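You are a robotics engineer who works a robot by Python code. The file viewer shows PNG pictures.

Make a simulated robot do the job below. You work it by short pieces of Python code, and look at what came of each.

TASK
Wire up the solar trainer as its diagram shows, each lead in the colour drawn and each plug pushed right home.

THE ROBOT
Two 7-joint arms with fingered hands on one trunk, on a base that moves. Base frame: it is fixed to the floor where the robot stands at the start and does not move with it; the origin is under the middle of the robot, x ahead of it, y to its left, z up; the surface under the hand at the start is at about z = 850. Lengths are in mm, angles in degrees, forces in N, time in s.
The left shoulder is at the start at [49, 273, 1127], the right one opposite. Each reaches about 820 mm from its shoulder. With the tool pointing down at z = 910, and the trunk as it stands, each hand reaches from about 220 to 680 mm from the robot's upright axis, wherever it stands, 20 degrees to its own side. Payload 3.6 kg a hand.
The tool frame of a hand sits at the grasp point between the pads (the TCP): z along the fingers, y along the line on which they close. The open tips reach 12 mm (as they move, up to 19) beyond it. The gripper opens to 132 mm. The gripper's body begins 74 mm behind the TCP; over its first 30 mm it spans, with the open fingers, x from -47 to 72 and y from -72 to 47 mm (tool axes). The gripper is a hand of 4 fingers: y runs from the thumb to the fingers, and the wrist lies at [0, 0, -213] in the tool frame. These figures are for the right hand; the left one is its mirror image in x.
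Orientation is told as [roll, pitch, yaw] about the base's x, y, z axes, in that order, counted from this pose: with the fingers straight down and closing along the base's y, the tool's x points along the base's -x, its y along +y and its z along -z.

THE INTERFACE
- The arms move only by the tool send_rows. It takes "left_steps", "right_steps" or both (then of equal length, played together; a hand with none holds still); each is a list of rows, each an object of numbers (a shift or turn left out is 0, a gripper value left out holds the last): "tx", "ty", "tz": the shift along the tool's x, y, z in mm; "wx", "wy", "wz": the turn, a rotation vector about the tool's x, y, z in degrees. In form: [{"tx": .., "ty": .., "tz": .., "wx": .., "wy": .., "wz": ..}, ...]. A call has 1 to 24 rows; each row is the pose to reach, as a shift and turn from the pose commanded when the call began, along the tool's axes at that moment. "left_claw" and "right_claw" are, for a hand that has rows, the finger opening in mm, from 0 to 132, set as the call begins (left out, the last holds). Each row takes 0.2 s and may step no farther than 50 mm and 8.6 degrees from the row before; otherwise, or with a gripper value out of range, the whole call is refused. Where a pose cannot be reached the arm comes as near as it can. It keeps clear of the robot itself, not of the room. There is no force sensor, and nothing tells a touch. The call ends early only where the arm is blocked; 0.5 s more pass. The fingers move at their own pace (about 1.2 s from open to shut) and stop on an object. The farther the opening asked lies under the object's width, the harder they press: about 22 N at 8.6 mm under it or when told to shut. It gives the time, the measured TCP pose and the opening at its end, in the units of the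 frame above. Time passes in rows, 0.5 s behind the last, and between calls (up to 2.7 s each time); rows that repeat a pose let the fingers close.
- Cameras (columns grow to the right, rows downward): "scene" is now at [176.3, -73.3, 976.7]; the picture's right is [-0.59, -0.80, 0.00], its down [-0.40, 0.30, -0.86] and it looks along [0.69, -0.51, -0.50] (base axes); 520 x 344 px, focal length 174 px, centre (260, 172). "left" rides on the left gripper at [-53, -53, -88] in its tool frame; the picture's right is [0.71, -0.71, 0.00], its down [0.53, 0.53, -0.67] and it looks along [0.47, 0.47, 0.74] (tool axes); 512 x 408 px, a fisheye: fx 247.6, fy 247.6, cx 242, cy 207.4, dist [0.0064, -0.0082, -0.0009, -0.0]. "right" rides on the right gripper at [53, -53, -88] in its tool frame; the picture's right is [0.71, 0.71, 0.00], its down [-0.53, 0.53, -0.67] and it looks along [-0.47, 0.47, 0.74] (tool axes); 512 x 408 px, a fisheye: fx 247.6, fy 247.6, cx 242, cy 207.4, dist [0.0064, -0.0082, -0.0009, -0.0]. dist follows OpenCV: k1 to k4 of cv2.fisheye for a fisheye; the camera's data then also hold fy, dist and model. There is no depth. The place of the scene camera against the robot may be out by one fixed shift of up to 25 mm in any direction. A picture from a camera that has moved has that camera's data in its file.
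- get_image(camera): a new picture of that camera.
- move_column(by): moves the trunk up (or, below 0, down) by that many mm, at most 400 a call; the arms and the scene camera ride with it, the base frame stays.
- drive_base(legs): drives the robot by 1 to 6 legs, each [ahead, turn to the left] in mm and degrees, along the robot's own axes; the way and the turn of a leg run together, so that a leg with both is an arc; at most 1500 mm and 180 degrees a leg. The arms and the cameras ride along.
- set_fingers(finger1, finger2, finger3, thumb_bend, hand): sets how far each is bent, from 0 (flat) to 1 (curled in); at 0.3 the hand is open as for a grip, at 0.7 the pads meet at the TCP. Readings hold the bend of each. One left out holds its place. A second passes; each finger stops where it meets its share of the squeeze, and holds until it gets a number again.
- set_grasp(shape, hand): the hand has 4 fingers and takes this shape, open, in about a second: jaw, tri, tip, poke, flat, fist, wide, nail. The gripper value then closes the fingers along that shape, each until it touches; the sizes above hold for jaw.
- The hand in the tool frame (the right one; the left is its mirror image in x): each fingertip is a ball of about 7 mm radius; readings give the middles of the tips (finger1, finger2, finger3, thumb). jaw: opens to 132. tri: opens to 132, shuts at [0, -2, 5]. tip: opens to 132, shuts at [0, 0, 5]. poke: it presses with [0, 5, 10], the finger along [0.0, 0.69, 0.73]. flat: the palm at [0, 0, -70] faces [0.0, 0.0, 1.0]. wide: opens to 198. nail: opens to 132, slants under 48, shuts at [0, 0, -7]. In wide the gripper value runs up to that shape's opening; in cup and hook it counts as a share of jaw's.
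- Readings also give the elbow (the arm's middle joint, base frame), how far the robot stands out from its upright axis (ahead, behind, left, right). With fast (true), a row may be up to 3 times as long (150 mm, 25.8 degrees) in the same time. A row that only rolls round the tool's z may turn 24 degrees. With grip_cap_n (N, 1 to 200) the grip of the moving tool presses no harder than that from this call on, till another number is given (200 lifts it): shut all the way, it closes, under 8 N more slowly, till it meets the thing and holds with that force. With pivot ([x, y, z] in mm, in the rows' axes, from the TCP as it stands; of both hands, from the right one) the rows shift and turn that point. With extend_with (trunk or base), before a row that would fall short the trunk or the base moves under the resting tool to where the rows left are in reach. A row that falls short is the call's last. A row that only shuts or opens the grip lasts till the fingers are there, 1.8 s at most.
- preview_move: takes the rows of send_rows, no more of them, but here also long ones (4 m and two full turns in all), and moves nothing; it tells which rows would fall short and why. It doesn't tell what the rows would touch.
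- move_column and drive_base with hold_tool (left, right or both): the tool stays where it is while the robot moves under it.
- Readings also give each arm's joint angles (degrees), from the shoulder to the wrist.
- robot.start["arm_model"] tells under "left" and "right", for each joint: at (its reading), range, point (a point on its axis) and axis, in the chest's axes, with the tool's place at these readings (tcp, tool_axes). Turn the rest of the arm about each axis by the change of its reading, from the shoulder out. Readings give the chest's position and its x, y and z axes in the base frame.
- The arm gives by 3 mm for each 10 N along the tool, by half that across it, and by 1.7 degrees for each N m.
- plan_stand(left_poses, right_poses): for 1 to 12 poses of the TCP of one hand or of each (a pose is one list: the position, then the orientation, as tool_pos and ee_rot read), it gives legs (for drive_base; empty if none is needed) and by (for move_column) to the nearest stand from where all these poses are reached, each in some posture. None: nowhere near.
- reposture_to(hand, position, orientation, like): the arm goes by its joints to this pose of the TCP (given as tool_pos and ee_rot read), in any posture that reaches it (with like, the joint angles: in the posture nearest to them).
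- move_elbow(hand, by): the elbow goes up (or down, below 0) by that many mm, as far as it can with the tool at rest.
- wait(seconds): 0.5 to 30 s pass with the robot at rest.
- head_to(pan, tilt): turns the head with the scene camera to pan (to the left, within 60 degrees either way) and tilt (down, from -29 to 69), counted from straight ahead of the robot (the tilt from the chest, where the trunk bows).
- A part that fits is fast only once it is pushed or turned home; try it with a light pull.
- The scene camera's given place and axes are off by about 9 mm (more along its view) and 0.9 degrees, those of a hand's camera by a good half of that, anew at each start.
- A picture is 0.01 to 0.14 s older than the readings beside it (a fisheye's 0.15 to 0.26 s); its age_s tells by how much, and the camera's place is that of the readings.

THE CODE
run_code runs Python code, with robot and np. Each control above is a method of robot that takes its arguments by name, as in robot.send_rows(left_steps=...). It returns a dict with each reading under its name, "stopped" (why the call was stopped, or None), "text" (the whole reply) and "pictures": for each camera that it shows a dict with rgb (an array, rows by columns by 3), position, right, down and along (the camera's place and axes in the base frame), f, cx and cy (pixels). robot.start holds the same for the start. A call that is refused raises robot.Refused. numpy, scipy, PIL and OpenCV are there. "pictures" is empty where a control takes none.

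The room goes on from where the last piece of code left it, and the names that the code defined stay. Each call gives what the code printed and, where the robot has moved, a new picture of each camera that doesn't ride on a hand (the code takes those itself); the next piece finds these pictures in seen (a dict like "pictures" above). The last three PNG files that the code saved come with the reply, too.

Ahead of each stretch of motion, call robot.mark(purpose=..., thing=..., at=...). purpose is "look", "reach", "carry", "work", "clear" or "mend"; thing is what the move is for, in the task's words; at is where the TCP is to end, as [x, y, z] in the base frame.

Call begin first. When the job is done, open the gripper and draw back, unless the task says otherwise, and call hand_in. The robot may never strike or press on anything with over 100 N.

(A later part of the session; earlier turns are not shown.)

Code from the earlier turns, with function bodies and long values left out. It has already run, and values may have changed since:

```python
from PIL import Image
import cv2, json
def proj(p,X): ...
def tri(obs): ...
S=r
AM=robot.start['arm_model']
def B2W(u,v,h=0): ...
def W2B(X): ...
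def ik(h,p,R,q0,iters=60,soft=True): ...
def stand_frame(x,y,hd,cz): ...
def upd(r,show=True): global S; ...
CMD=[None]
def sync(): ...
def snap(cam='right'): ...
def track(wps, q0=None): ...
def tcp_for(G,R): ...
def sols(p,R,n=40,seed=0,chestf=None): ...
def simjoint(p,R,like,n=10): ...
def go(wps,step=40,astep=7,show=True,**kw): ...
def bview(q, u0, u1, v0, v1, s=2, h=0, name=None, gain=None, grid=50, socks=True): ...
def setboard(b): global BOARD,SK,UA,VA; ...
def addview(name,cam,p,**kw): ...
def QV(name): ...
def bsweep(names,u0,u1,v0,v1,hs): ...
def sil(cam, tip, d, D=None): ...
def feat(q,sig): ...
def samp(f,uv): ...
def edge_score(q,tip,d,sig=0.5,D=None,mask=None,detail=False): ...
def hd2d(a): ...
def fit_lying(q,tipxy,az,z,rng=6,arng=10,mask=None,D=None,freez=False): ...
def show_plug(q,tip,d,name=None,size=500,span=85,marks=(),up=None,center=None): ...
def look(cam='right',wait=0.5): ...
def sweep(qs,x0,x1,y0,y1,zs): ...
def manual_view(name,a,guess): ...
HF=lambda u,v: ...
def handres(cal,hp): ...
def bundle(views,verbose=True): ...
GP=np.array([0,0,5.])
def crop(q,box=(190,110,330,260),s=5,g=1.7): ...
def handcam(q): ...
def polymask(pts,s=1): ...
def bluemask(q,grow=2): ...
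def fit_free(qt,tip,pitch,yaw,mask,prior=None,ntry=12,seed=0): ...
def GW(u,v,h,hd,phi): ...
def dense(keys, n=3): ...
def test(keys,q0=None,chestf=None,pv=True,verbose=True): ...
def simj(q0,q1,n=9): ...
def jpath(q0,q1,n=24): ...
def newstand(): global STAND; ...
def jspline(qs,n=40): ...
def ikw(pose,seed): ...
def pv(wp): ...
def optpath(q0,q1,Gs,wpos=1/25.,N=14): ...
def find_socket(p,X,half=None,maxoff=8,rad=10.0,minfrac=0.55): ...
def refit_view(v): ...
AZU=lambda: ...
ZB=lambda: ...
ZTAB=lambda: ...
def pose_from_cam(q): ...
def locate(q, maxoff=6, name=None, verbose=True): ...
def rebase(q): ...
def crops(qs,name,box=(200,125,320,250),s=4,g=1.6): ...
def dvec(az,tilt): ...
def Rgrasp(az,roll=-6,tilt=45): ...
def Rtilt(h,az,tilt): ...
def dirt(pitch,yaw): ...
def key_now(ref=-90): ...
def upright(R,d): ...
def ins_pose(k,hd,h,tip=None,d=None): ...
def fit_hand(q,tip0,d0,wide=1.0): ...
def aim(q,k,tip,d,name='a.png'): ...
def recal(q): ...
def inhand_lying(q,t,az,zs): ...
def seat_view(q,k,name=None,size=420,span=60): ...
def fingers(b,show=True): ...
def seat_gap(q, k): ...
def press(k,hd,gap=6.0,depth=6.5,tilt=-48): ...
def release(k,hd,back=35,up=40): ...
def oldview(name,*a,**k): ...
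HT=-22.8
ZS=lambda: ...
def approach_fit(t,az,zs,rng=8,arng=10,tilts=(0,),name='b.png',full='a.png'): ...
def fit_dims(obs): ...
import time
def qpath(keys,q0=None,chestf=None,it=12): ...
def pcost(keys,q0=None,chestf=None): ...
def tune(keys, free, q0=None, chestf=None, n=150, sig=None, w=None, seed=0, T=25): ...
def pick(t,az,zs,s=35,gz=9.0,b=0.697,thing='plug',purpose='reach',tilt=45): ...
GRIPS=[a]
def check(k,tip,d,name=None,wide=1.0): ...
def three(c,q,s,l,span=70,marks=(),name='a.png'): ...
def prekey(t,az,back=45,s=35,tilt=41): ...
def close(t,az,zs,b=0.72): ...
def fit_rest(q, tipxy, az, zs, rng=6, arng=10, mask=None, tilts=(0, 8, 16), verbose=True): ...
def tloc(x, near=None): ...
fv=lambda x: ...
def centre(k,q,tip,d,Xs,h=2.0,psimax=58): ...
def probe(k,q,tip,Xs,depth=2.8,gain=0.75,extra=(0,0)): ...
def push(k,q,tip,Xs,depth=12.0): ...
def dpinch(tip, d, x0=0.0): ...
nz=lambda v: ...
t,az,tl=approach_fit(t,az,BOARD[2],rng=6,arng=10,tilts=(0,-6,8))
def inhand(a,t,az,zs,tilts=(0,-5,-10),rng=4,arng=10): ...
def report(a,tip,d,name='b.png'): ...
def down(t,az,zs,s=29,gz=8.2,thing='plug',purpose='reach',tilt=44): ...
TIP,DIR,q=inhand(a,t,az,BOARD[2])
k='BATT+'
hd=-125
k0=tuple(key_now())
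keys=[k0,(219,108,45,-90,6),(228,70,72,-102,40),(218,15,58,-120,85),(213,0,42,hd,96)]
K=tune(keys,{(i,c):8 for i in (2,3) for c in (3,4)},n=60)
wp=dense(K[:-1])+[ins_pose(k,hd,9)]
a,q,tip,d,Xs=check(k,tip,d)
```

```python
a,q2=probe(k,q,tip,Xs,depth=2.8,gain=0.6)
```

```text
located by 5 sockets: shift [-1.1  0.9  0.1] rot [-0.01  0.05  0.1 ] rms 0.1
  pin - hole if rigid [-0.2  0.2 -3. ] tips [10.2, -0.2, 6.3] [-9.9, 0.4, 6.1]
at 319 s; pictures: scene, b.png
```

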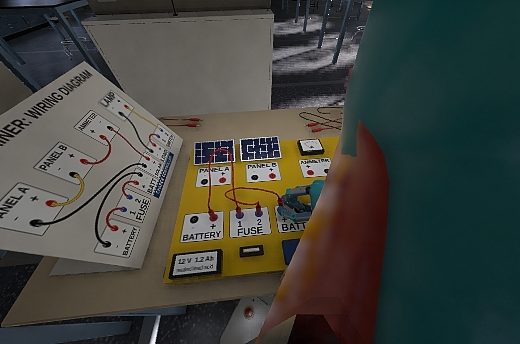

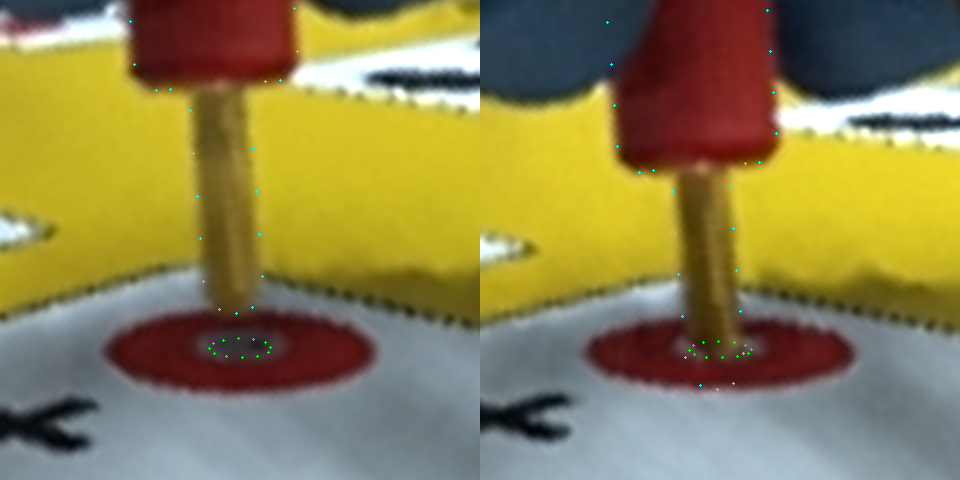

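```python
def push(k,q,tip,d,Xs,depth=11.5):
    pos,R=pose_from_cam(q); al=(tip-GP)@d; pin=pos+R@(tip-al*d); e=pos+R@tip-Xs; p_,Rc=CMD[0]
    lat=0.85*np.r_[(Xs-pin)[:2],0]; dz=-(e[2]+depth); print('  straighten by',lat.round(1))
    go([(p_+0.6*lat+[0,0,dz*0.35],Rc),(p_+lat+[0,0,dz],Rc)],step=3.5,show=False)
    a=look(); q2=locate(a); pos2,R2=pose_from_cam(q2); h=(pos2+R2@(tip-al*d)-Xs)[2]-al
    print('  depth if rigid',round(-h,1),'tips',S['right_fingertips'][0],S['right_fingertips'][2],'camera',W2B(q2['position']).round())
    seat_view(q2,k,'b.png',size=400); return a,q2,-h
a,q,dep=push(k,q2,tip,d,Xs,11)
```

```text
straighten by [-2.2 -3.5  0. ]
located by 3 sockets: shift [-0.4  0.5 -1. ] rot [-0.01  0.02  0.06] rms 0.04
  depth if rigid 10.7 tips [10.1, -0.1, 6.6] [-9.8, -0.2, 5.7] camera [293. -87.  24.]
at 321 s; pictures: scene, b.png
```

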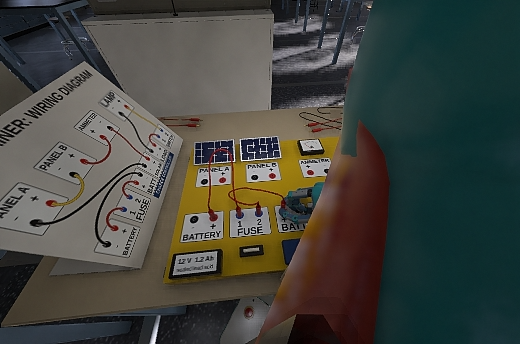

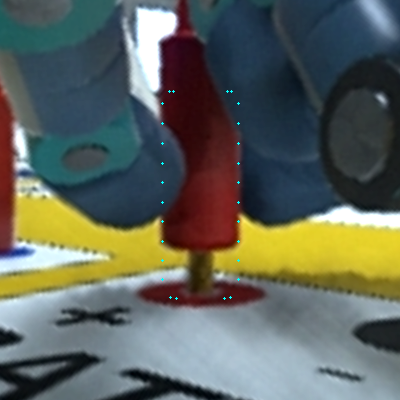

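```python
rebase(q); CMD[0]=(CMD[0][0]-[0,0,0.5],CMD[0][1])
q=press(k,hd,gap=7.2)
seat_view(q,k,'b.png',size=500);
```

```text
tips [17.6, -0.3, 4.8] [-18.2, 0.2, 6.2]
  tips [7.9, 0.5, 4.5] [-5.7, -0.6, 4.5]
located by 6 sockets: shift [-1.2 -0.9 -1.2] rot [-0.07  0.05 -0.03] rms 0.08
  give [0.9 0.4 5.6] tips [7.4, 0.4, 4.6] [-2.7, 0.8, 1.8]
at 327 s; pictures: scene, b.png
```

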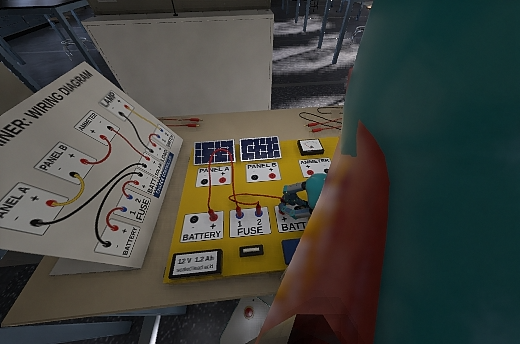

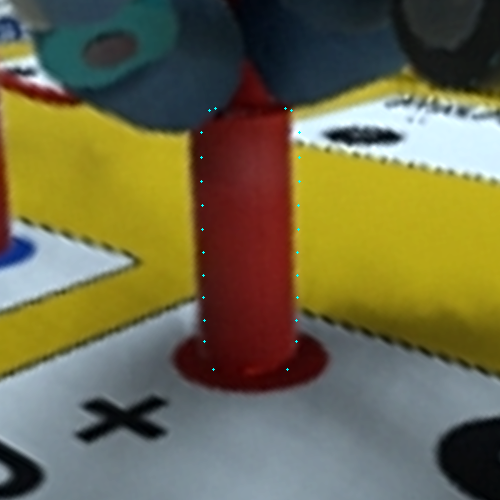

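```python
q=release(k,hd)
im=seat_view(q,k,size=400)
l=locate(snap('left')); s=locate(snap('scene'))
Image.fromarray(np.hstack([bview(x,-40,260,-40,210,s=1.6,h=5) for x in (l,s)]+[im])).save('a.png')
```

```text
located by 7 sockets: shift [ 0.8  0.7 -1.3] rot [-0.07  0.09  0.07] rms 0.06
located by 9 sockets: shift [ 0.5 -0.6 -0.2] rot [ 0.12 -0.01  0.02] rms 0.08
located by 6 sockets: shift [-0.1  1.4 -0.5] rot [-0.12 -0.17  0.05] rms 0.04
at 330 s; pictures: scene, a.png
```

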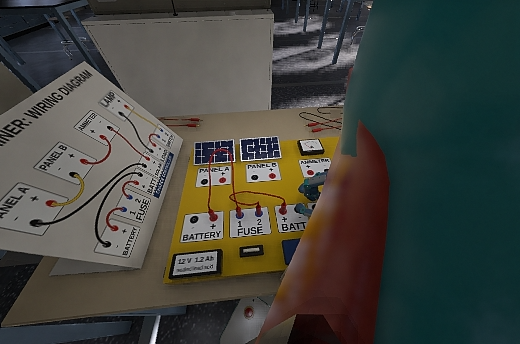

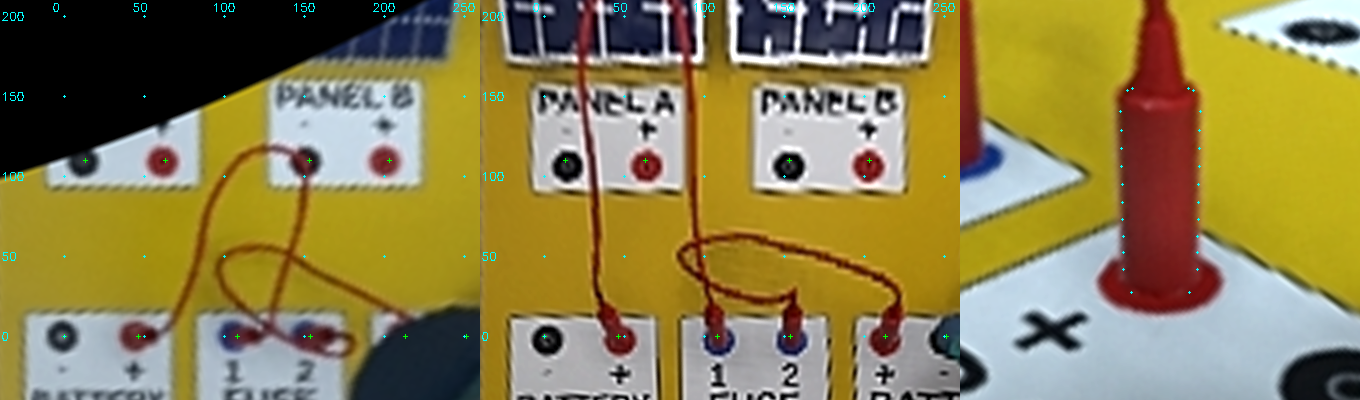

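```python
ims=[]
for n in ('right','right2','scene2'):
    im=oldview(n,320,900,-160,520,s=0.9,h=-26,socks=False); cv2.putText(im,n,(30,40),0,0.6,(255,255,255),1); ims.append(im)
Image.fromarray(np.hstack(ims)).save('a.png')
ims=[]
for n in ('A13','A14','A17'):
    im=oldview(n,320,900,-160,520,s=0.9,h=-26,socks=False); cv2.putText(im,n,(30,40),0,0.6,(255,255,255),1); ims.append(im)
Image.fromarray(np.hstack(ims)).save('b.png')
```

```text
at 330 s; pictures: a.png, b.png
```

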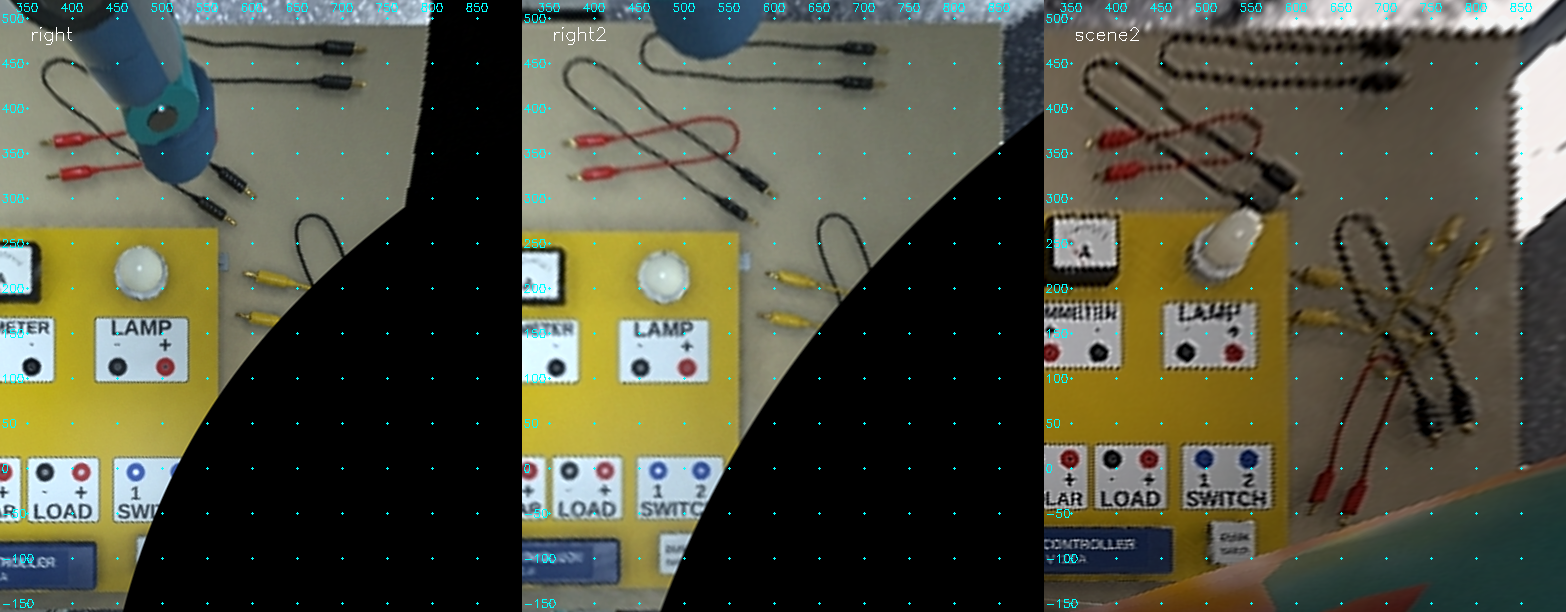

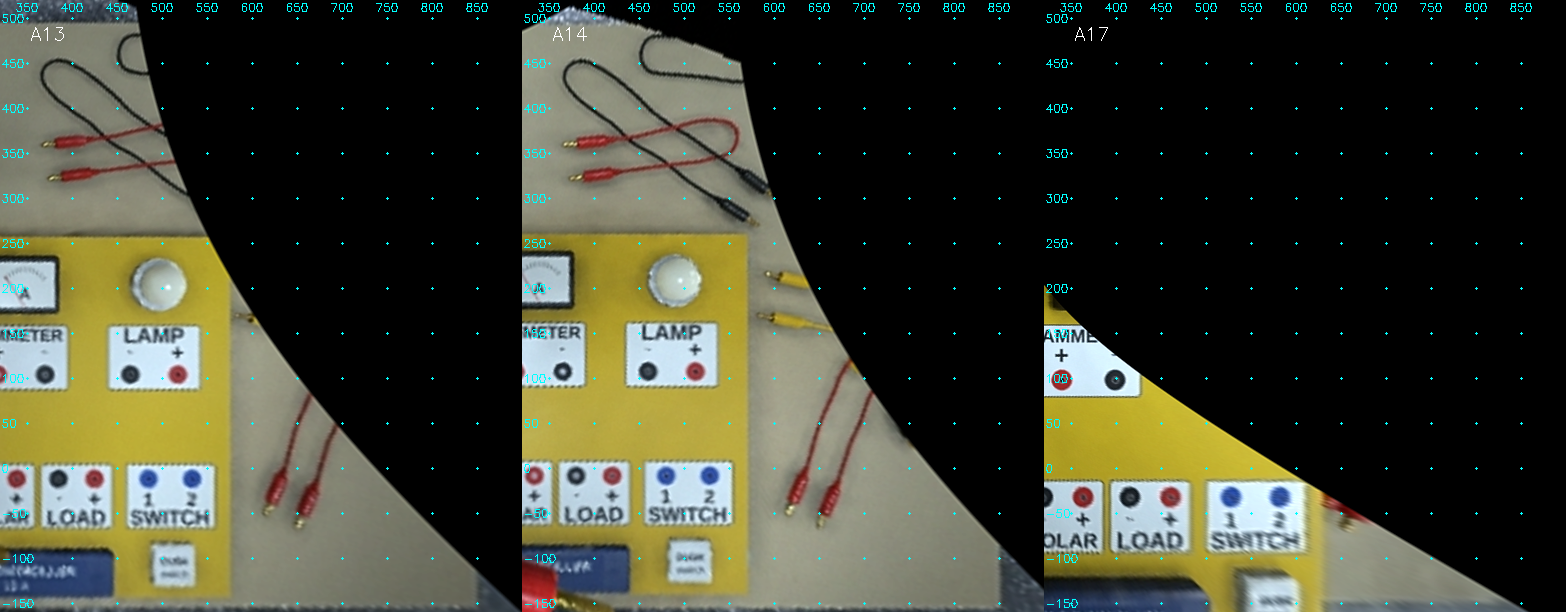

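```python
lo,hi=np.array(AM['right']['range']).T
def best(key,cf,n=14):
    p,R=GW(*key); c,C=cf; rng=np.random.default_rng(1); out=[]
    seeds=[S['right_joint angles'],[67,51,-82,61,60,-101,-42],[45,39,-92,88,67,-98,15],[-16,33,-68,108,-64,-76,105],[20,50,-60,90,0,-90,-100]]
    for sd in seeds:
        q,e,pts=ik('right',C.T@(p-c),C.T@R,np.array(sd,float),60)
        if q[5]<0: out.append((round(e,0) if e>1 else 0,-np.minimum(q-lo,hi-q).min(),q.round()))
    out.sort(key=lambda o:o[:2]); return out[0] if out else (999,0,None)
A0=AZU()
picks={'K2n':(690,427,-20,A0+0,1),'K2f':(690,466,-20,A0-2,1),'Y1f':(617,211,-20,A0+170,1),'Y1n':(609,165,-20,A0+170,1),'R4n':(401,325,-20,A0+185,1),'R4f':(394,362,-20,A0+185,1),
 'K1n':(557,288,-20,A0-38,1),'K3':(745,55,-20,A0-75,1),'R5':(624,-22,-20,A0-108,1),'Y2':(765,260,-20,A0+60,1)}
for n,key in picks.items():
    print(n,[(cz,)+best(key,stand_frame(-60.2,-92.3,39.6,cz))[:2] for cz in (1100,1200,1300,1394)],best(key,stand_frame(-60.2,-92.3,39.6,1200))[2])
for n,u,v in (('BATTERY-',0,0),('A-',13,110)):
    for dr in (-90,-105,-130):
        key=(u,v,22,A0+dr,96); print(n,dr,[(cz,)+best(key,stand_frame(-60.2,-92.3,39.6,cz)) for cz in (1300,1394)])
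```

```text
K2n [(1100, 0, np.float64(-41.79047124064374)), (1200, 0, np.float64(-43.87385157653024)), (1300, np.float64(15.0), np.float64(-16.069925597866927)), (1394, np.float64(57.0), np.float64(-9.79048823524737))] [ 21.  88. -92.  46.  98. -52. -62.]
K2f [(1100, 0, np.float64(-37.112274184376176)), (1200, np.float64(8.0), np.float64(-14.355008018166544)), (1300, np.float64(42.0), np.float64(-15.524361752487838)), (1394, np.float64(83.0), np.float64(-11.225753170619804))] [ 22.  75. -88.  16. 104. -58. -79.]
Y1f [(1100, 0, np.float64(-22.999827882276094)), (1200, 0, np.float64(-33.35504636854975)), (1300, 0, np.float64(-34.277078104060095)), (1394, np.float64(26.0), np.float64(-15.351767700443219))] [ -32.   91.  -84.   64. -124.  -82.   11.]
Y1n [(1100, 0, np.float64(-23.711311911875043)), (1200, 0, np.float64(-32.85925654464618)), (1300, 0, np.float64(-38.29245622463485)), (1394, np.float64(11.0), np.float64(-15.812383155364337))] [ -33.   93.  -87.   75. -121.  -81.    1.]
R4n [(1100, 0, np.float64(-25.698254466035166)), (1200, 0, np.float64(-20.008586984237184)), (1300, 0, np.float64(-30.10939213117247)), (1394, np.float64(10.0), np.float64(-17.85143980027429))] [  30.  100. -113.   76. -144.  -59.   27.]
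R4f [(1100, 0, np.float64(-29.897480139114265)), (1200, 0, np.float64(-19.314092377731953)), (1300, 0, np.float64(-28.357427546587743)), (1394, np.float64(25.0), np.float64(-14.730187562803941))] [  35.   96. -116.   66. -145.  -63.   32.]
K1n [(1100, 0, np.float64(-34.41780073732939)), (1200, 0, np.float64(-40.6510229747675)), (1300, 0, np.float64(-44.72578785354757)), (1394, np.float64(10.0), np.float64(-14.401501469833939))] [ 27.  97. -88.  77. 105. -74. -17.]
K3 [(1100, 0, np.float64(-2.208845689155652)), (1200, 0, np.float64(-13.47361289897367)), (1300, 0, np.float64(-32.601214593967946)), (1394, np.float64(5.0), np.float64(-12.075731763546028))] [-37.  98. -69.  78. 151. -49. -38.]
R5 [(1100, np.float64(2.0), np.float64(-2.0)), (1200, 0, np.float64(-2.2416767245118194)), (1300, 0, np.float64(-12.790806647195154)), (1394, 0, np.float64(-28.134590840348736))] [  20.   97. -143.   97. -162.  -46.  -51.]
Y2 [(1100, 0, np.float64(-32.010187771979844)), (1200, 0, np.float64(-40.182358126289714)), (1300, 0, np.float64(-45.169595725294414)), (1394, 0, np.float64(-46.628455758306224))] [ -11.  100. -107.   93.  -39.  -50.   41.]
BATTERY- -90 [(1300, 0, np.float64(-12.459873371213853), array([  -1.,  -11.,  -45.,   92.,  -60., -101.,   89.])), (1394, 0, np.float64(-13.997351082481051), array([  4.,  -9., -46.,  70., -53., -93., 106.]))]
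BATTERY- -105 [(1300, 0, np.float64(-6.078838492452846), array([   5.,  -17.,  -38.,   82.,  -61., -109.,   98.])), (1394, 0, np.float64(-6.403821704285534), array([ 10., -17., -37.,  58., -54., -98., 116.]))]
BATTERY- -130 [(1300, np.float64(20.0), np.float64(-2.0), array([  63.,    0.,  -97.,   59.,   66., -113.,  170.])), (1394, 0, np.float64(-9.883535808342955), array([  46.,  -11.,  -83.,   32.,   34., -105.,  159.]))]
A- -90 [(1300, 0, np.float64(-20.947839444542254), array([  2.,  -1., -33.,  98., -52., -94.,  81.])), (1394, 0, np.float64(-26.66663611024015), array([  8.,   4., -41.,  77., -43., -88., 101.]))]
A- -105 [(1300, 0, np.float64(-13.016951073208872), array([   8.,   -8.,  -27.,   88.,  -55., -102.,   90.])), (1394, 0, np.float64(-18.918047204389854), array([ 13.,  -4., -33.,  66., -45., -94., 109.]))]
A- -130 [(1300, 0, np.float64(-4.835503641534359), array([  20.,  -18.,  -10.,   70.,  -61., -110.,  105.])), (1394, 0, np.float64(-11.678598495596574), array([  45.,    3.,  -77.,   42.,   28., -103.,  152.]))]
at 330 s; pictures: none, as the robot has not moved
```

```python
t=B2W(724,428,HT); az=AZU()-1; DZ=200
k0=tuple(key_now(-120)); kp=prekey(t,az,45,s=29,tilt=44); k1=(kp[0],kp[1],kp[2]+DZ,kp[3],kp[4]); print(np.round(k0),np.round(k1))
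keys=[k0,(340,70,120,-120,65),(520,260,190,-110,25),k1]
K=tune(keys,{(i,c):14 for i in (1,2) for c in (3,4)},n=120)
qs,e=test(K); print(qs[::3].round())
```

```text
[ 244.  -11.   72. -125.   93.] [ 664.  429.  213. -106.    1.]
cost 50.7 -> 36.0 in 119
[[ 244.  -11.   72. -125.   93.]
 [ 340.   70.  120. -103.   64.]
 [ 520.  260.  190. -110.   14.]
 [ 664.  429.  213. -106.    1.]]
err 0.2 margin [40. 34. 68.  7. 77. 51. 80.] maxstep 21.0 end [ 15.  93. -74.  52.  87. -63. -59.] elb [ 362. -508. 1389.]
    every row is in reach
[[-26.  70. -63. 128. -55. -40.  92.]
 [-15.  92. -69. 135. -31. -29.  78.]
 [  1. 107. -78. 137.  10. -26.  49.]
 [ 10. 113. -76. 129.  63. -40.   7.]
 [ 13. 111. -74. 111.  80. -56. -13.]
 [ 13. 105. -74.  87.  84. -63. -33.]
 [ 15.  93. -74.  52.  87. -63. -59.]]
at 330 s; pictures: scene
```

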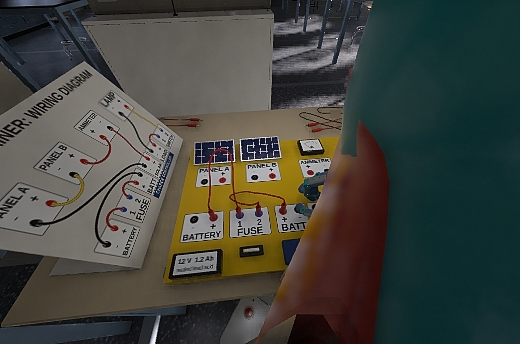

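```python
robot.mark(purpose="reach",thing="plug of the black lead",at=list(GW(*kp)[0].round()))
fingers(0.65,False)
go(dense(K),step=42,astep=7.5)
a=look(); q=locate(a); PILE=q
Image.fromarray(np.clip(a['rgb']*1.3,0,255).astype(np.uint8)).resize((1024,816),Image.BICUBIC).save('b.png')
bview(q,540,880,-80,500,s=1.7,h=-26,socks=False,name='a.png');
```

```text
t 336.0 stop None pos [543.7, -729.9, 1067.2] [-43.9, 0.3, -15.8] q [10.7, 92.5, -67.4, 51.6, 85.6, -64.3, -60.1] elb [357.8, -511.9, 1385.8] chest [-64.2, -90.1, 1394.0] [-60.2, -92.3, 39.6]
  meas-cmd [-0.1 -1.8  0.6] [ 0.2  0.3 -0.2]
no sockets seen
at 336 s; pictures: scene, b.png, a.png
```

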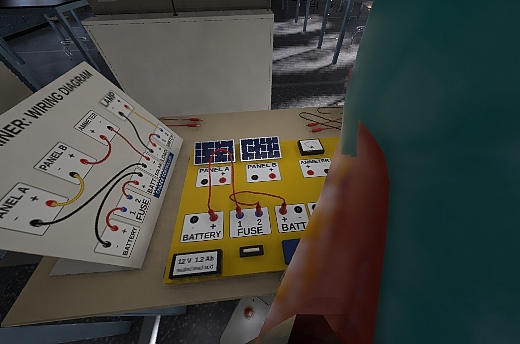

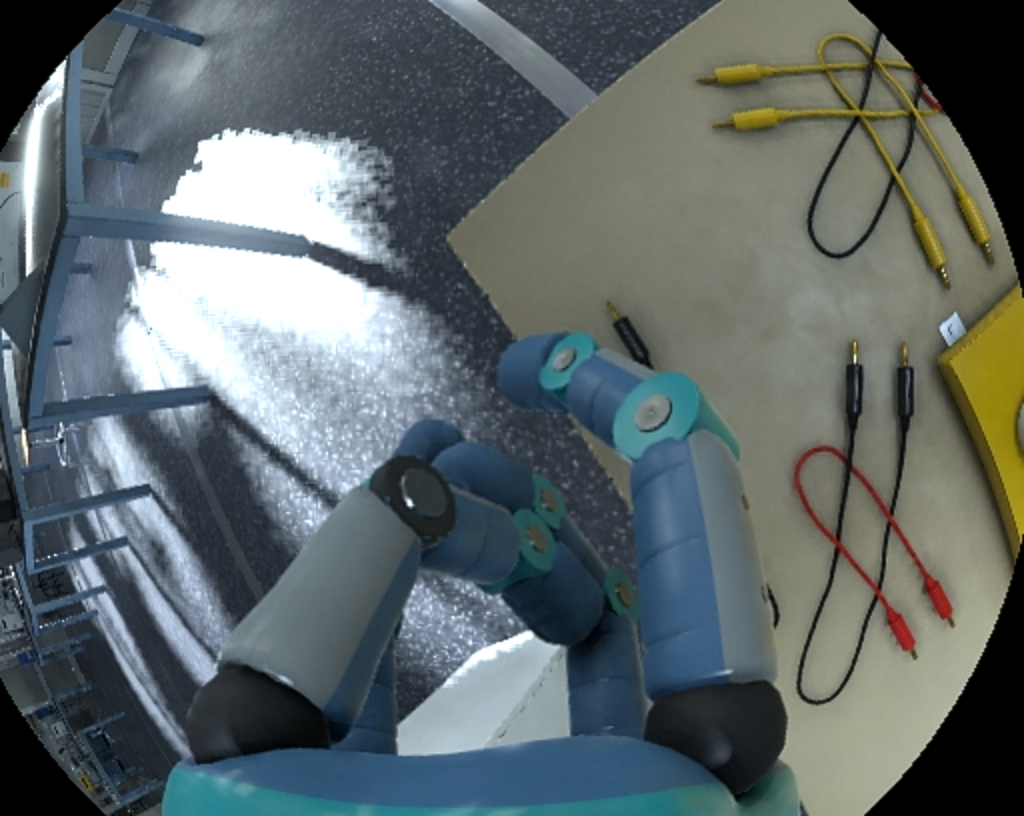

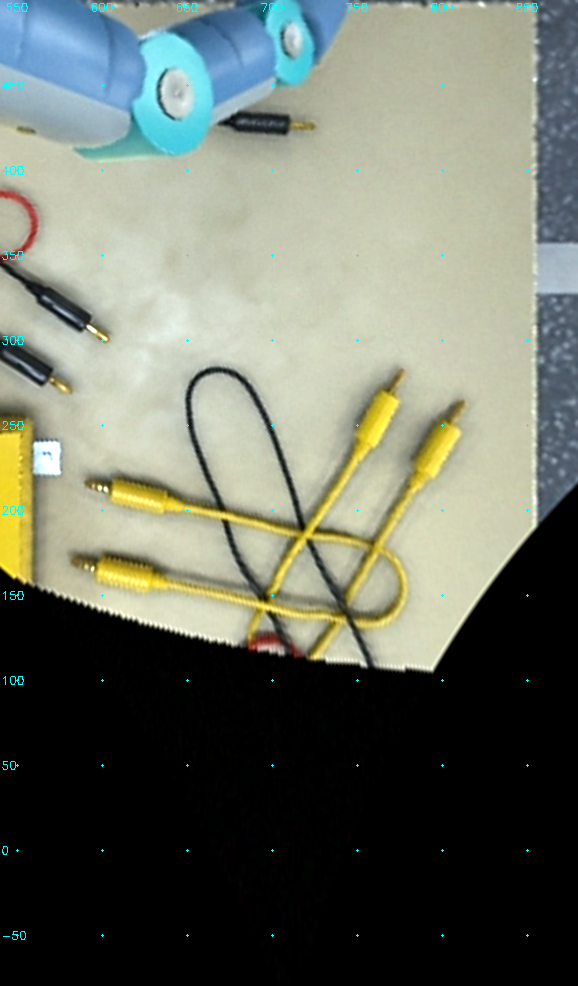

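```python
f,t,az,tl=fit_rest(q,t,az,ZS(),rng=6,arng=5,mask=bluemask(a),tilts=(0,)); print(W2B(t).round(1),az-AZU()); t_hi=t.copy()
r=upd(robot.move_column(by=-DZ)); sync(); print(np.round(key_now(),1))
t,az,tl=approach_fit(t,az,ZS(),rng=6,arng=5); a=snap('right')
X,e=tri([(q,*proj(q,t_hi)),(a,*proj(a,t))]); print('triangulated tip',W2B(X).round(1),e,X[2].round(1))
```

```text
fit by tilt [(0, 67.3)]
[724.3 425.  -22.8] -4.342027870819521
t 339.5 stop None pos [542.4, -730.2, 867.9] [-44.0, 0.2, -15.9] q [-1.8, 90.6, -45.8, 52.0, 77.4, -68.6, -60.5] elb [349.0, -519.3, 1177.2] chest [-61.0, -86.9, 1193.5] [-60.2, -92.3, 39.6]
[ 666.1  428.2   13.8 -105.9    1. ]
  fit by tilt [(0, 52.0)]
plug tip [722.8 423.3 -22.8] heading -4.1 tilt 0
triangulated tip [725.8 425.5 -28.2] [array([ 0.1, -0.2]), array([-0.1,  0.4])] 822.3
at 340 s; pictures: scene, b.png
```

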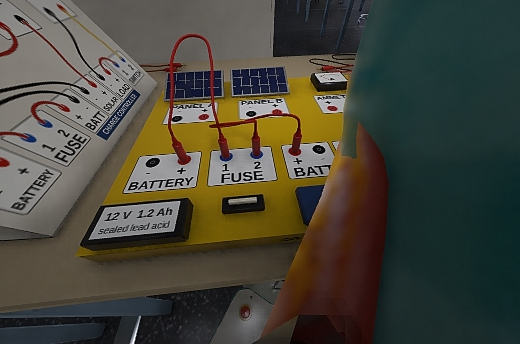

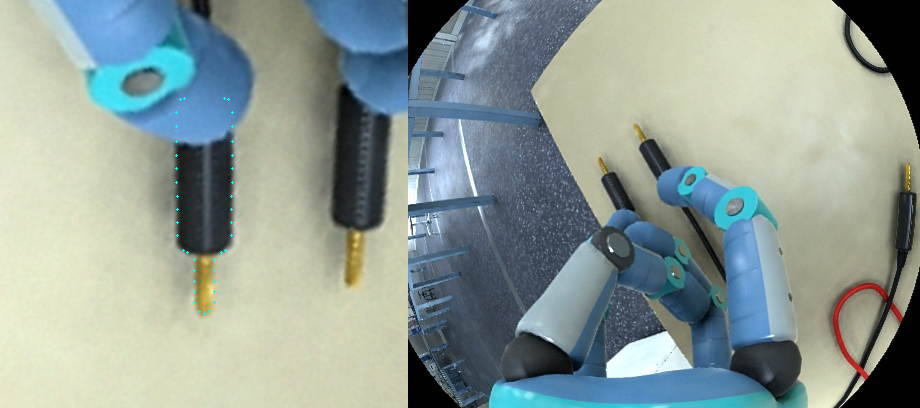

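```python
qpre=a; t_pre=t.copy(); ZT=ZS()-2
f,t,az,tl=fit_rest(qpre,t,az,ZT,rng=4,arng=5,mask=bluemask(a),tilts=(0,))
a,tip,d,q=down(t,az,ZT,gz=8.2,thing='plug of the black lead')
print(S['right_tool_pos'],CMD[0][0].round(1))
def feats(q,tipw,dw):
    return [proj(q,tipw),proj(q,tipw-16*dw)]
pos,R=pose_from_cam(q); tw=pos+R@tip
X,e=tri([(qpre,*proj(qpre,t)),(q,*proj(q,tw))]); print('triangulated tip',W2B(X).round(1),e,X[2].round(1))
```

```text
fit by tilt [(0, 53.5)]
  fit by tilt [(0, 43.7), (-5, 45.2), (-10, 42.9)]
  tip in tool [  0.8 -21.5  25.1] dir [ 0.029 -0.779  0.626] G over surface 9.4 tilt -5
  along 29.3 offset x -0.0 dpinch 2.1 psi 51.0 tips [15.0, -0.4, 5.5] [-15.2, 0.7, 5.1] half 15.1
[534.0, -758.4, 833.2] [ 533.2 -757.8  831.8]
triangulated tip [724.5 423.9 -23.2] [array([-1.5, -0.9]), array([2.1, 1.1])] 827.2
at 342 s; pictures: scene, b.png
```

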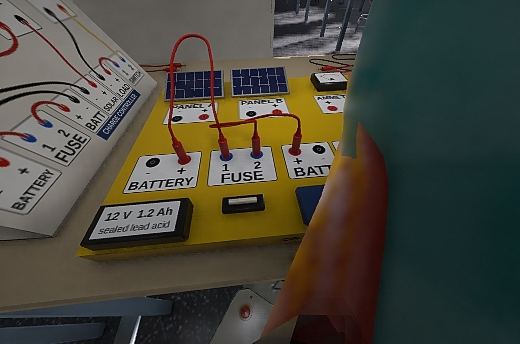

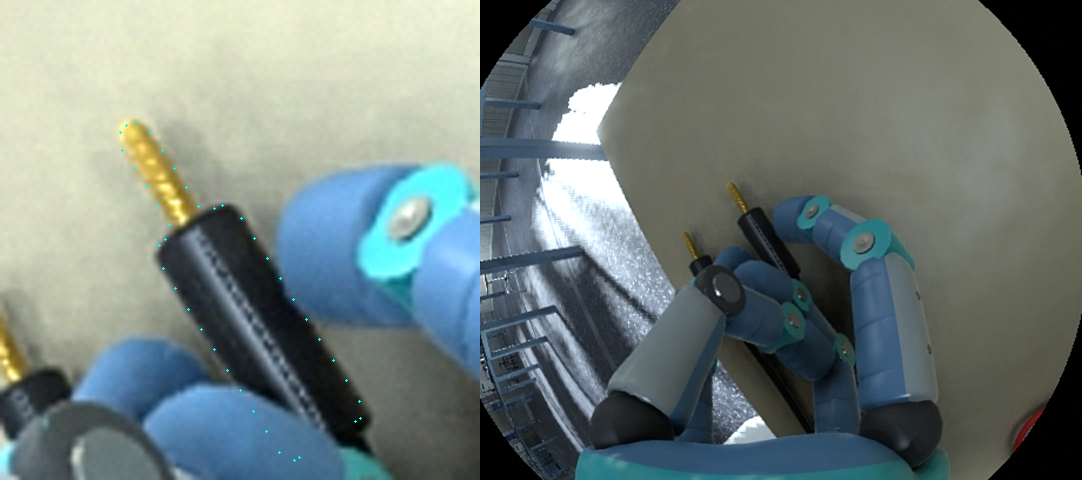

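```python
p_,R=CMD[0]; go([(p_+[0,0,-1.6],R)],step=4,show=False)
a=look(); tip,d,q=inhand(a,t,az,ZT); print(S['right_tool_pos'],CMD[0][0].round(1))
```

```text
fit by tilt [(0, 44.0), (-5, 47.0), (-10, 44.8)]
  tip in tool [  0.5 -21.8  25.2] dir [ 0.022 -0.779  0.627] G over surface 9.2 tilt -5
  along 29.6 offset x -0.1 dpinch 1.8 psi 51.0 tips [15.0, -0.4, 5.5] [-14.6, -0.4, 6.8] half 14.8
[534.5, -758.1, 833.0] [ 533.2 -757.8  830.2]
at 343 s; pictures: scene, b.png
```

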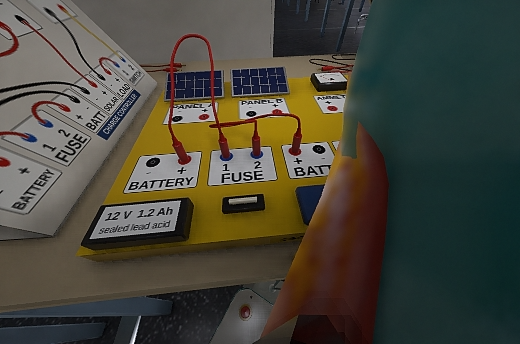

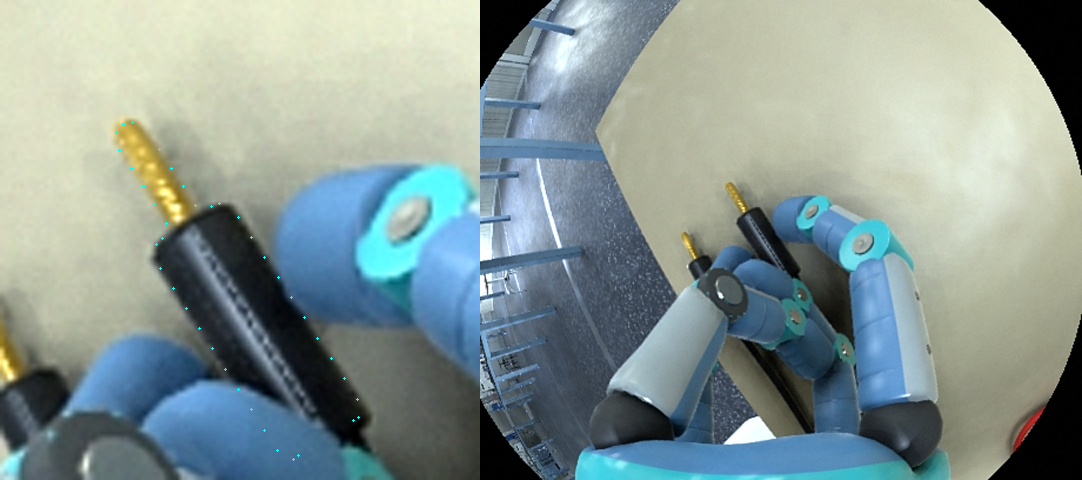

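```python
p_,R=CMD[0]; go([(p_+[0,0,2.3],R)],step=4,show=False); ZT=820.6
fingers(0.697); a=look(); TIP,DIR,q=inhand(a,t,az,ZT); GRIPS.append(a); print(S['right_tool_pos'],CMD[0][0].round(1))
```

```text
tips [9.4, -0.2, 6.9] [-10.3, 0.1, 7.4]
  fit by tilt [(0, 37.7), (-5, 37.1), (-10, 32.1)]
  tip in tool [ -1.2 -18.9  28. ] dir [-0.006 -0.721  0.693] G over surface 9.1 tilt 0
  along 29.6 offset x -1.0 dpinch 1.5 psi 46.0 tips [10.8, 0.3, 5.6] [-11.0, 0.0, 6.0] half 10.9
[534.0, -758.5, 832.0] [ 533.2 -757.8  832.5]
at 346 s; pictures: scene, b.png
```

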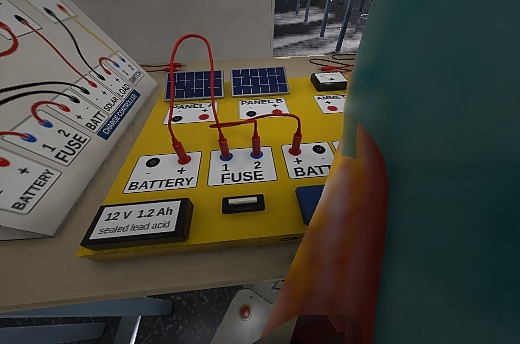

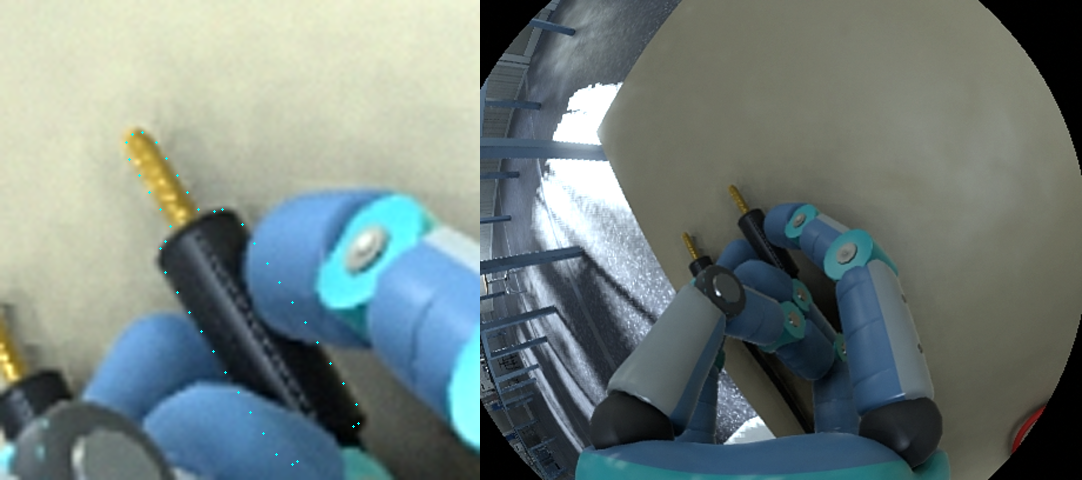

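```python
rebase(q); k0=key_now(); print(np.round(k0,1))
cf=stand_frame(-60.2,-92.3,39.6,1394); k1=(k0[0],k0[1],k0[2]+200,k0[3],k0[4]); k='BATT-'; hd=-122
keys=[k1,(670,420,340,-105,10),(640,380,500,-105,25),(610,220,520,-105,40),(560,105,470,-108,50),(470,75,300,-112,55),(335,30,120,-116,70),(258,3,55,hd,92),(251,0,42,hd,95)]
fr={(i,c):16 for i in range(1,7) for c in (3,4)}; fr.update({(i,0):12 for i in (4,5,6)}); fr.update({(5,2):20,(5,1):12,(6,1):10})
K=tune(keys,fr,chestf=cf,n=400,T=50)
qs,e=test(K,chestf=cf,pv=False); print(qs[::3].round())
```

```text
[ 695.1  425.6  -20.7 -108.6    1.1]
cost 3141.5 -> 146.2 in 357
[[ 695.  426.  179. -109.    1.]
 [ 670.  420.  340. -125.   44.]
 [ 640.  380.  500. -133.   66.]
 [ 610.  220.  520. -144.   95.]
 [ 590.  105.  470. -158.   95.]
 [ 475.   81.  240. -116.   70.]
 [ 351.   27.  120.  -93.   83.]
 [ 258.    3.   55. -122.   92.]
 [ 251.    0.   42. -122.   95.]]
err 0.1 margin [ 5.  7. 33.  8. 34.  2. 79.] maxstep 31.0 end [-57.  -7.   8. 114.  72. -42. -90.] elb [ -93. -396. 1197.]
[[  -3.   85.  -42.   39.   84.  -67.  -70.]
 [ -19.   94.  -27.   36.  114.  -71.  -83.]
 [ -52.   97.   12.   31.  130.  -81.  -88.]
 [ -56.   85.   83.   40.   84. -109.  -75.]
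 [ -55.   62.  100.   71.   97. -112.  -53.]
 [ -56.   36.  110.  101.  112. -106.  -38.]
 [ -56.   11.  113.  123.  114. -101.  -35.]
 [ -54.    6.   98.  129.  104. -106.  -48.]
 [ -53.    4.   73.  135.   83. -104.  -65.]
 [ -51.   -1.   51.  133.   71.  -97.  -84.]
 [ -50.   -6.   35.  126.   65.  -87.  -93.]
 [ -59.  -11.   14.  122.   62.  -52.  -82.]]
at 346 s; pictures: none, as the robot has not moved
```

```python
print(S['right_joint angles'])
for keys in ([k1,(670,400,340,-105,10),(630,340,500,-105,20),(605,220,520,-105,25),(560,115,470,-110,25),(470,95,290,-115,25),(335,45,110,-116,55),(258,3,55,hd,92),(251,0,42,hd,95)],
             [k1,(670,400,340,-110,0),(630,340,500,-120,0),(605,220,520,-130,0),(560,115,470,-135,0),(470,95,290,-130,10),(335,45,110,-120,50),(258,3,55,hd,92),(251,0,42,hd,95)]):
    qs,es=qpath(keys,chestf=cf); W=dense(keys)
    for i in range(1,len(qs),3): print(W2B(W[i-1][0]).round(),qs[i].round(),es[i-1].round())
    print(pcost(keys,chestf=cf))
```

```text
[2.7, 80.9, -46.5, 34.8, 75.3, -66.4, -67.6]
[687. 422. 222.] [ -7.  92. -43.  51.  82. -66. -63.] 0.0
[669. 402. 336.] [-28. 121. -48.  72. 120. -50. -72.] 0.0
[643. 369. 461.] [ -5. 140. -70.  80. 138. -56. -89.] 0.0
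[618. 297. 517.] [  89.  145.  -87.   93.   83. -111.  -75.] 10.0
[589. 175. 516.] [  76.  145.  -83.  109.   98. -113.  -57.] 95.0
[543. 109. 450.] [ 54. 145. -84. 137. 102. -92. -28.] 98.0
[491. 100. 338.] [ 24. 145. -84. 142.  99. -50. -24.] 41.0
[428.  83. 232.] [-56. 145. -23. 142.  47. -16.  54.] 29.0
[357.  54. 137.] [-52.  54.  -2. 142.  36. -72.   2.] 6.0
[308.  29.  95.] [-55.  43. -10. 136.  23. -48.  -2.] 0.0
[270.   6.  67.] [-57.  33. -17. 123.  16. -16.  -6.] 0.0
1428.6058089998714
[687. 422. 222.] [ -4.  90. -45.  50.  79. -69. -61.] 0.0
[668. 402. 335.] [-18. 114. -45.  70.  98. -66. -58.] 0.0
[642. 370. 459.] [-13. 135. -56.  79. 117. -69. -64.] 0.0
[617. 301. 515.] [ 13. 143. -66.  92. 110. -86. -54.] 0.0
[589. 180. 516.] [  41.  145.  -76.  113.  104. -106.  -32.] 38.0
[543. 112. 452.] [  60.  145.  -88.  136.  102. -110.   -6.] 28.0
[492. 102. 342.] [ -5. 144. -56. 142. 108. -55.  -0.] 7.0
[431.  85. 237.] [-55. 144. -15. 142.  83. -28.  37.] 7.0
[361.  57. 142.] [-45.  50.  -1. 142.  38. -89.   6.] 6.0
[314.  33.  98.] [-53.  41.  -9. 138.  23. -60.   0.] 0.0
[281.  13.  78.] [-58.  35. -14. 128.  18. -27.  -5.] 0.0
509.85224307536294
at 346 s; pictures: none, as the robot has not moved
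```

```python
def tune(keys,free,q0=None,chestf=None,n=150,seed=0,T=25,lim=(-45,100),show=True):
    rng=np.random.default_rng(seed); K0=np.array(keys,float); K=K0.copy(); idx=list(free); sg=np.array([free[i] for i in idx],float)
    f=lambda K:pcost(K,q0,chestf)+0.6*sum(((K[i]-K0[i])/free[i])**2 for i in idx)
    best=f(K); b0=best; t0=time.time()
    for it in range(n):
        K2=K.copy()
        for j in rng.choice(len(idx),min(3,len(idx)),replace=False):
            K2[idx[j]]+=rng.normal()*sg[j]*(0.8 if it<n/2 else 0.4)
            if idx[j][1]==4: K2[idx[j]]=np.clip(K2[idx[j]],*lim)
        v=f(K2)
        if v<best: best=v; K=K2
        if time.time()-t0>T: break
    print('cost',round(b0,1),'->',round(best,1),'in',it)
    if show: print(K.round())
    return [tuple(k) for k in K]
def trace(keys,q0=None,chestf=None,every=3):
    qs,es=qpath(keys,q0,chestf); W=dense(keys)
    for i in list(range(1,len(qs),every))+[len(qs)-1]: print(W2B(W[i-1][0]).round(),qs[i].round(),es[i-1].round())
for hh,ph in ((-125,-25),(-140,-25),(-110,-30),(-150,-35)):
    keys=[k1,(670,405,340,(hh-109)/2,ph/2),(635,350,505,hh+5,ph),(610,225,530,hh,ph),(575,125,490,hh,ph),(490,105,300,hh+5,-5),(350,55,115,-120,45),(258,3,55,hd,92),(251,0,42,hd,95)]
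    print(hh,ph,round(pcost(keys,q0=[15,93,-74,52,87,-63,-59],chestf=cf)))
trace(keys,q0=[15,93,-74,52,87,-63,-59],chestf=cf)
```

```text
-125 -25 223
-140 -25 215
-110 -30 567
-150 -35 1616
[686. 424. 222.] [ 17.  88. -76.  40.  88. -70. -60.] 0.0
[667. 408. 338.] [ 30.  91. -79.  38.  80. -96. -57.] 0.0
[644. 378. 466.] [  67.   94. -124.   38.   84. -113.  -60.] 0.0
[621. 305. 522.] [  51.   84. -126.    4.   90. -113.  -83.] 82.0
[593. 177. 521.] [  39.   89. -125.    4.  100. -113.  -84.] 196.0
[551. 121. 452.] [  71.  124. -121.  101.   94. -113.  -14.] 181.0
[501. 111. 331.] [ 42. 122. -92. 129. 106. -92.  14.] 0.0
[450.  95. 244.] [ 40. 114. -96. 138.  88. -69.  27.] 0.0
[396.  75. 170.] [  73.   97. -144.  142.   49.  -49.   53.] 1.0
[348.  54. 118.] [  53.   86. -135.  142.    5.  -48.   83.] 0.0
[308.  30.  94.] [  25.   81. -116.  138.  -30.  -55.   99.] 0.0
[270.   6.  67.] [   9.   69. -107.  125.  -59.  -63.  112.] 0.0
[255.  -1.  45.] [   6.   63. -105.  116.  -68.  -65.  118.] 0.0
at 346 s; pictures: none, as the robot has not moved
```

```python
q0=[15,93,-74,52,87,-63,-59]
keys=[k1,(670,405,340,-118,-8),(635,345,500,-125,-15),(615,225,520,-133,-15),(585,130,485,-138,-15),(500,110,290,-132,0),(360,65,110,-118,40),(260,5,55,hd,90),(251,0,42,hd,95)]
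fr={(i,c):9 for i in range(1,7) for c in (3,4)}; fr.update({(i,0):12 for i in (3,4,5,6)}); fr.update({(5,2):20,(5,1):14,(6,1):12,(4,1):10,(6,2):12})
K=tune(keys,fr,q0=q0,chestf=cf,n=500,T=55); trace(K,q0,cf)
```

```text
cost 153.4 -> 56.8 in 499
[[ 695.  426.  179. -109.    1.]
 [ 670.  405.  340. -122.   -6.]
 [ 635.  345.  500. -125.   -8.]
 [ 620.  225.  520. -137.  -22.]
 [ 592.  143.  485. -147.  -29.]
 [ 504.  118.  283. -138.   -2.]
 [ 362.   72.   86. -127.   40.]
 [ 260.    5.   55. -122.   90.]
 [ 251.    0.   42. -122.   95.]]
[686. 424. 222.] [ 15.  90. -75.  44.  90. -67. -61.] 0.0
[667. 407. 337.] [ 22. 103. -74.  56.  88. -84. -55.] 0.0
[643. 375. 463.] [ 26. 120. -68.  71.  89. -97. -55.] 0.0
[625. 299. 516.] [  22.  134.  -66.   89.   95. -104.  -46.] 0.0
[602. 174. 508.] [  12.  141.  -68.  111.  108. -107.  -24.] 0.0
[561. 134. 430.] [  6. 135. -64. 121. 113. -98.  -7.] 0.0
[514. 123. 311.] [  7. 124. -64. 130. 104. -78.   9.] 0.0
[451. 105. 200.] [  4. 109. -64. 135.  80. -63.  29.] 0.0
[380.  81. 105.] [ -1.  91. -65. 134.  45. -55.  48.] 0.0
[330.  54.  80.] [-12.  83. -62. 136.  10. -50.  62.] 0.0
[291.  24.  72.] [-27.  72. -56. 131. -27. -42.  74.] 0.0
[255.  -1.  45.] [-39.  52. -45. 115. -75. -26. 100.] 0.0
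[255.  -1.  45.] [-39.  52. -45. 115. -75. -26. 100.] 0.0
at 346 s; pictures: none, as the robot has not moved
```

```python
robot.mark(purpose="carry",thing="black lead to BATT minus",at=list(GW(*K[-1])[0].round()))
r=upd(robot.move_column(by=200)); sync()
a=look(); tip,d=fit_hand(a,TIP,DIR); report(a,tip,d); GRIPS.append(a)
K[0]=tuple(key_now()); print(np.round(K[0])); qs,e=test(K)
```

```text
t 349.0 stop None pos [534.3, -757.5, 1030.7] [-44.0, -0.2, -18.7] q [-2.3, 75.5, -23.0, 33.2, 56.6, -72.2, -70.8] elb [342.1, -512.8, 1305.3] chest [-63.3, -88.9, 1393.3] [-60.2, -92.3, 39.6]
in hand: tip [  0.1 -20.7  25.4] moved [ 1.3 -1.8 -2.6] pitch 4.1 yaw 1.7 score 38.4
  along 29.0 offset x -0.6 dpinch 1.3 psi 50.0 tips [10.8, 0.3, 5.6] [-11.0, 0.0, 6.0] half 10.9
[ 695.  427.  177. -109.    1.]
err 0.1 margin [19.  3. 84.  9. 47. 16. 81.] maxstep 23.0 end [-47.  44. -33. 114. -73. -15.  91.] elb [  93. -566. 1235.]
    every row is in reach
at 350 s; pictures: scene, b.png
```

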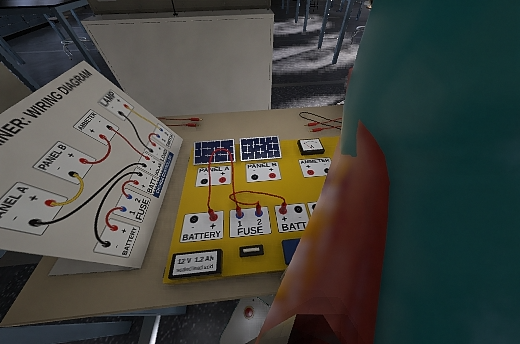

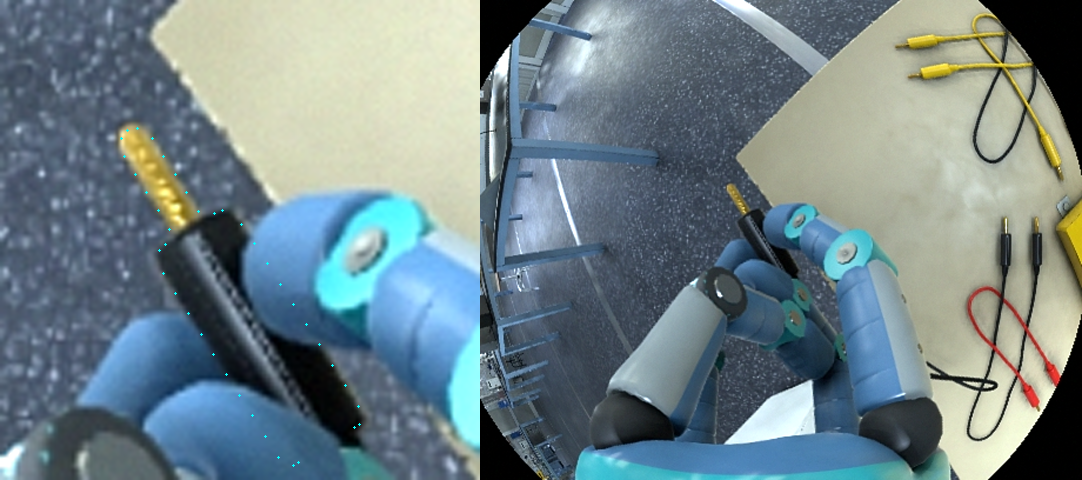

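```python
W=dense(K); i1=int(np.argmin([np.linalg.norm(W2B(w[0])-[625,300,516]) for w in W]))+1
go(W[:i1],step=28,astep=6)
a=look(); tip,d=fit_hand(a,tip,d); report(a,tip,d); GRIPS.append(a); s=snap('scene')
Image.fromarray(np.clip(a['rgb']*1.3,0,255).astype(np.uint8)).resize((1024,816),Image.BICUBIC).save('a.png')
```

```text
t 353.5 stop None pos [429.1, -661.4, 1367.6] [-58.0, -0.2, -39.1] q [-11.1, 141.3, -55.8, 86.4, 113.7, -86.8, -51.2] elb [302.0, -432.0, 1620.2] chest [-62.9, -90.0, 1393.2] [-60.2, -92.3, 39.6]
  meas-cmd [0.2 0.2 1.8] [-0.2 -0.1  0.1]
in hand: tip [ -0.6 -22.4  22.8] moved [-0.7 -1.7 -2.6] pitch 4.7 yaw -2.0 score 37.4
  along 28.6 offset x -0.3 dpinch 1.2 psi 55.0 tips [8.8, -0.3, 5.4] [-11.0, 0.0, 6.0] half 9.9
at 356 s; pictures: scene, b.png, a.png
```

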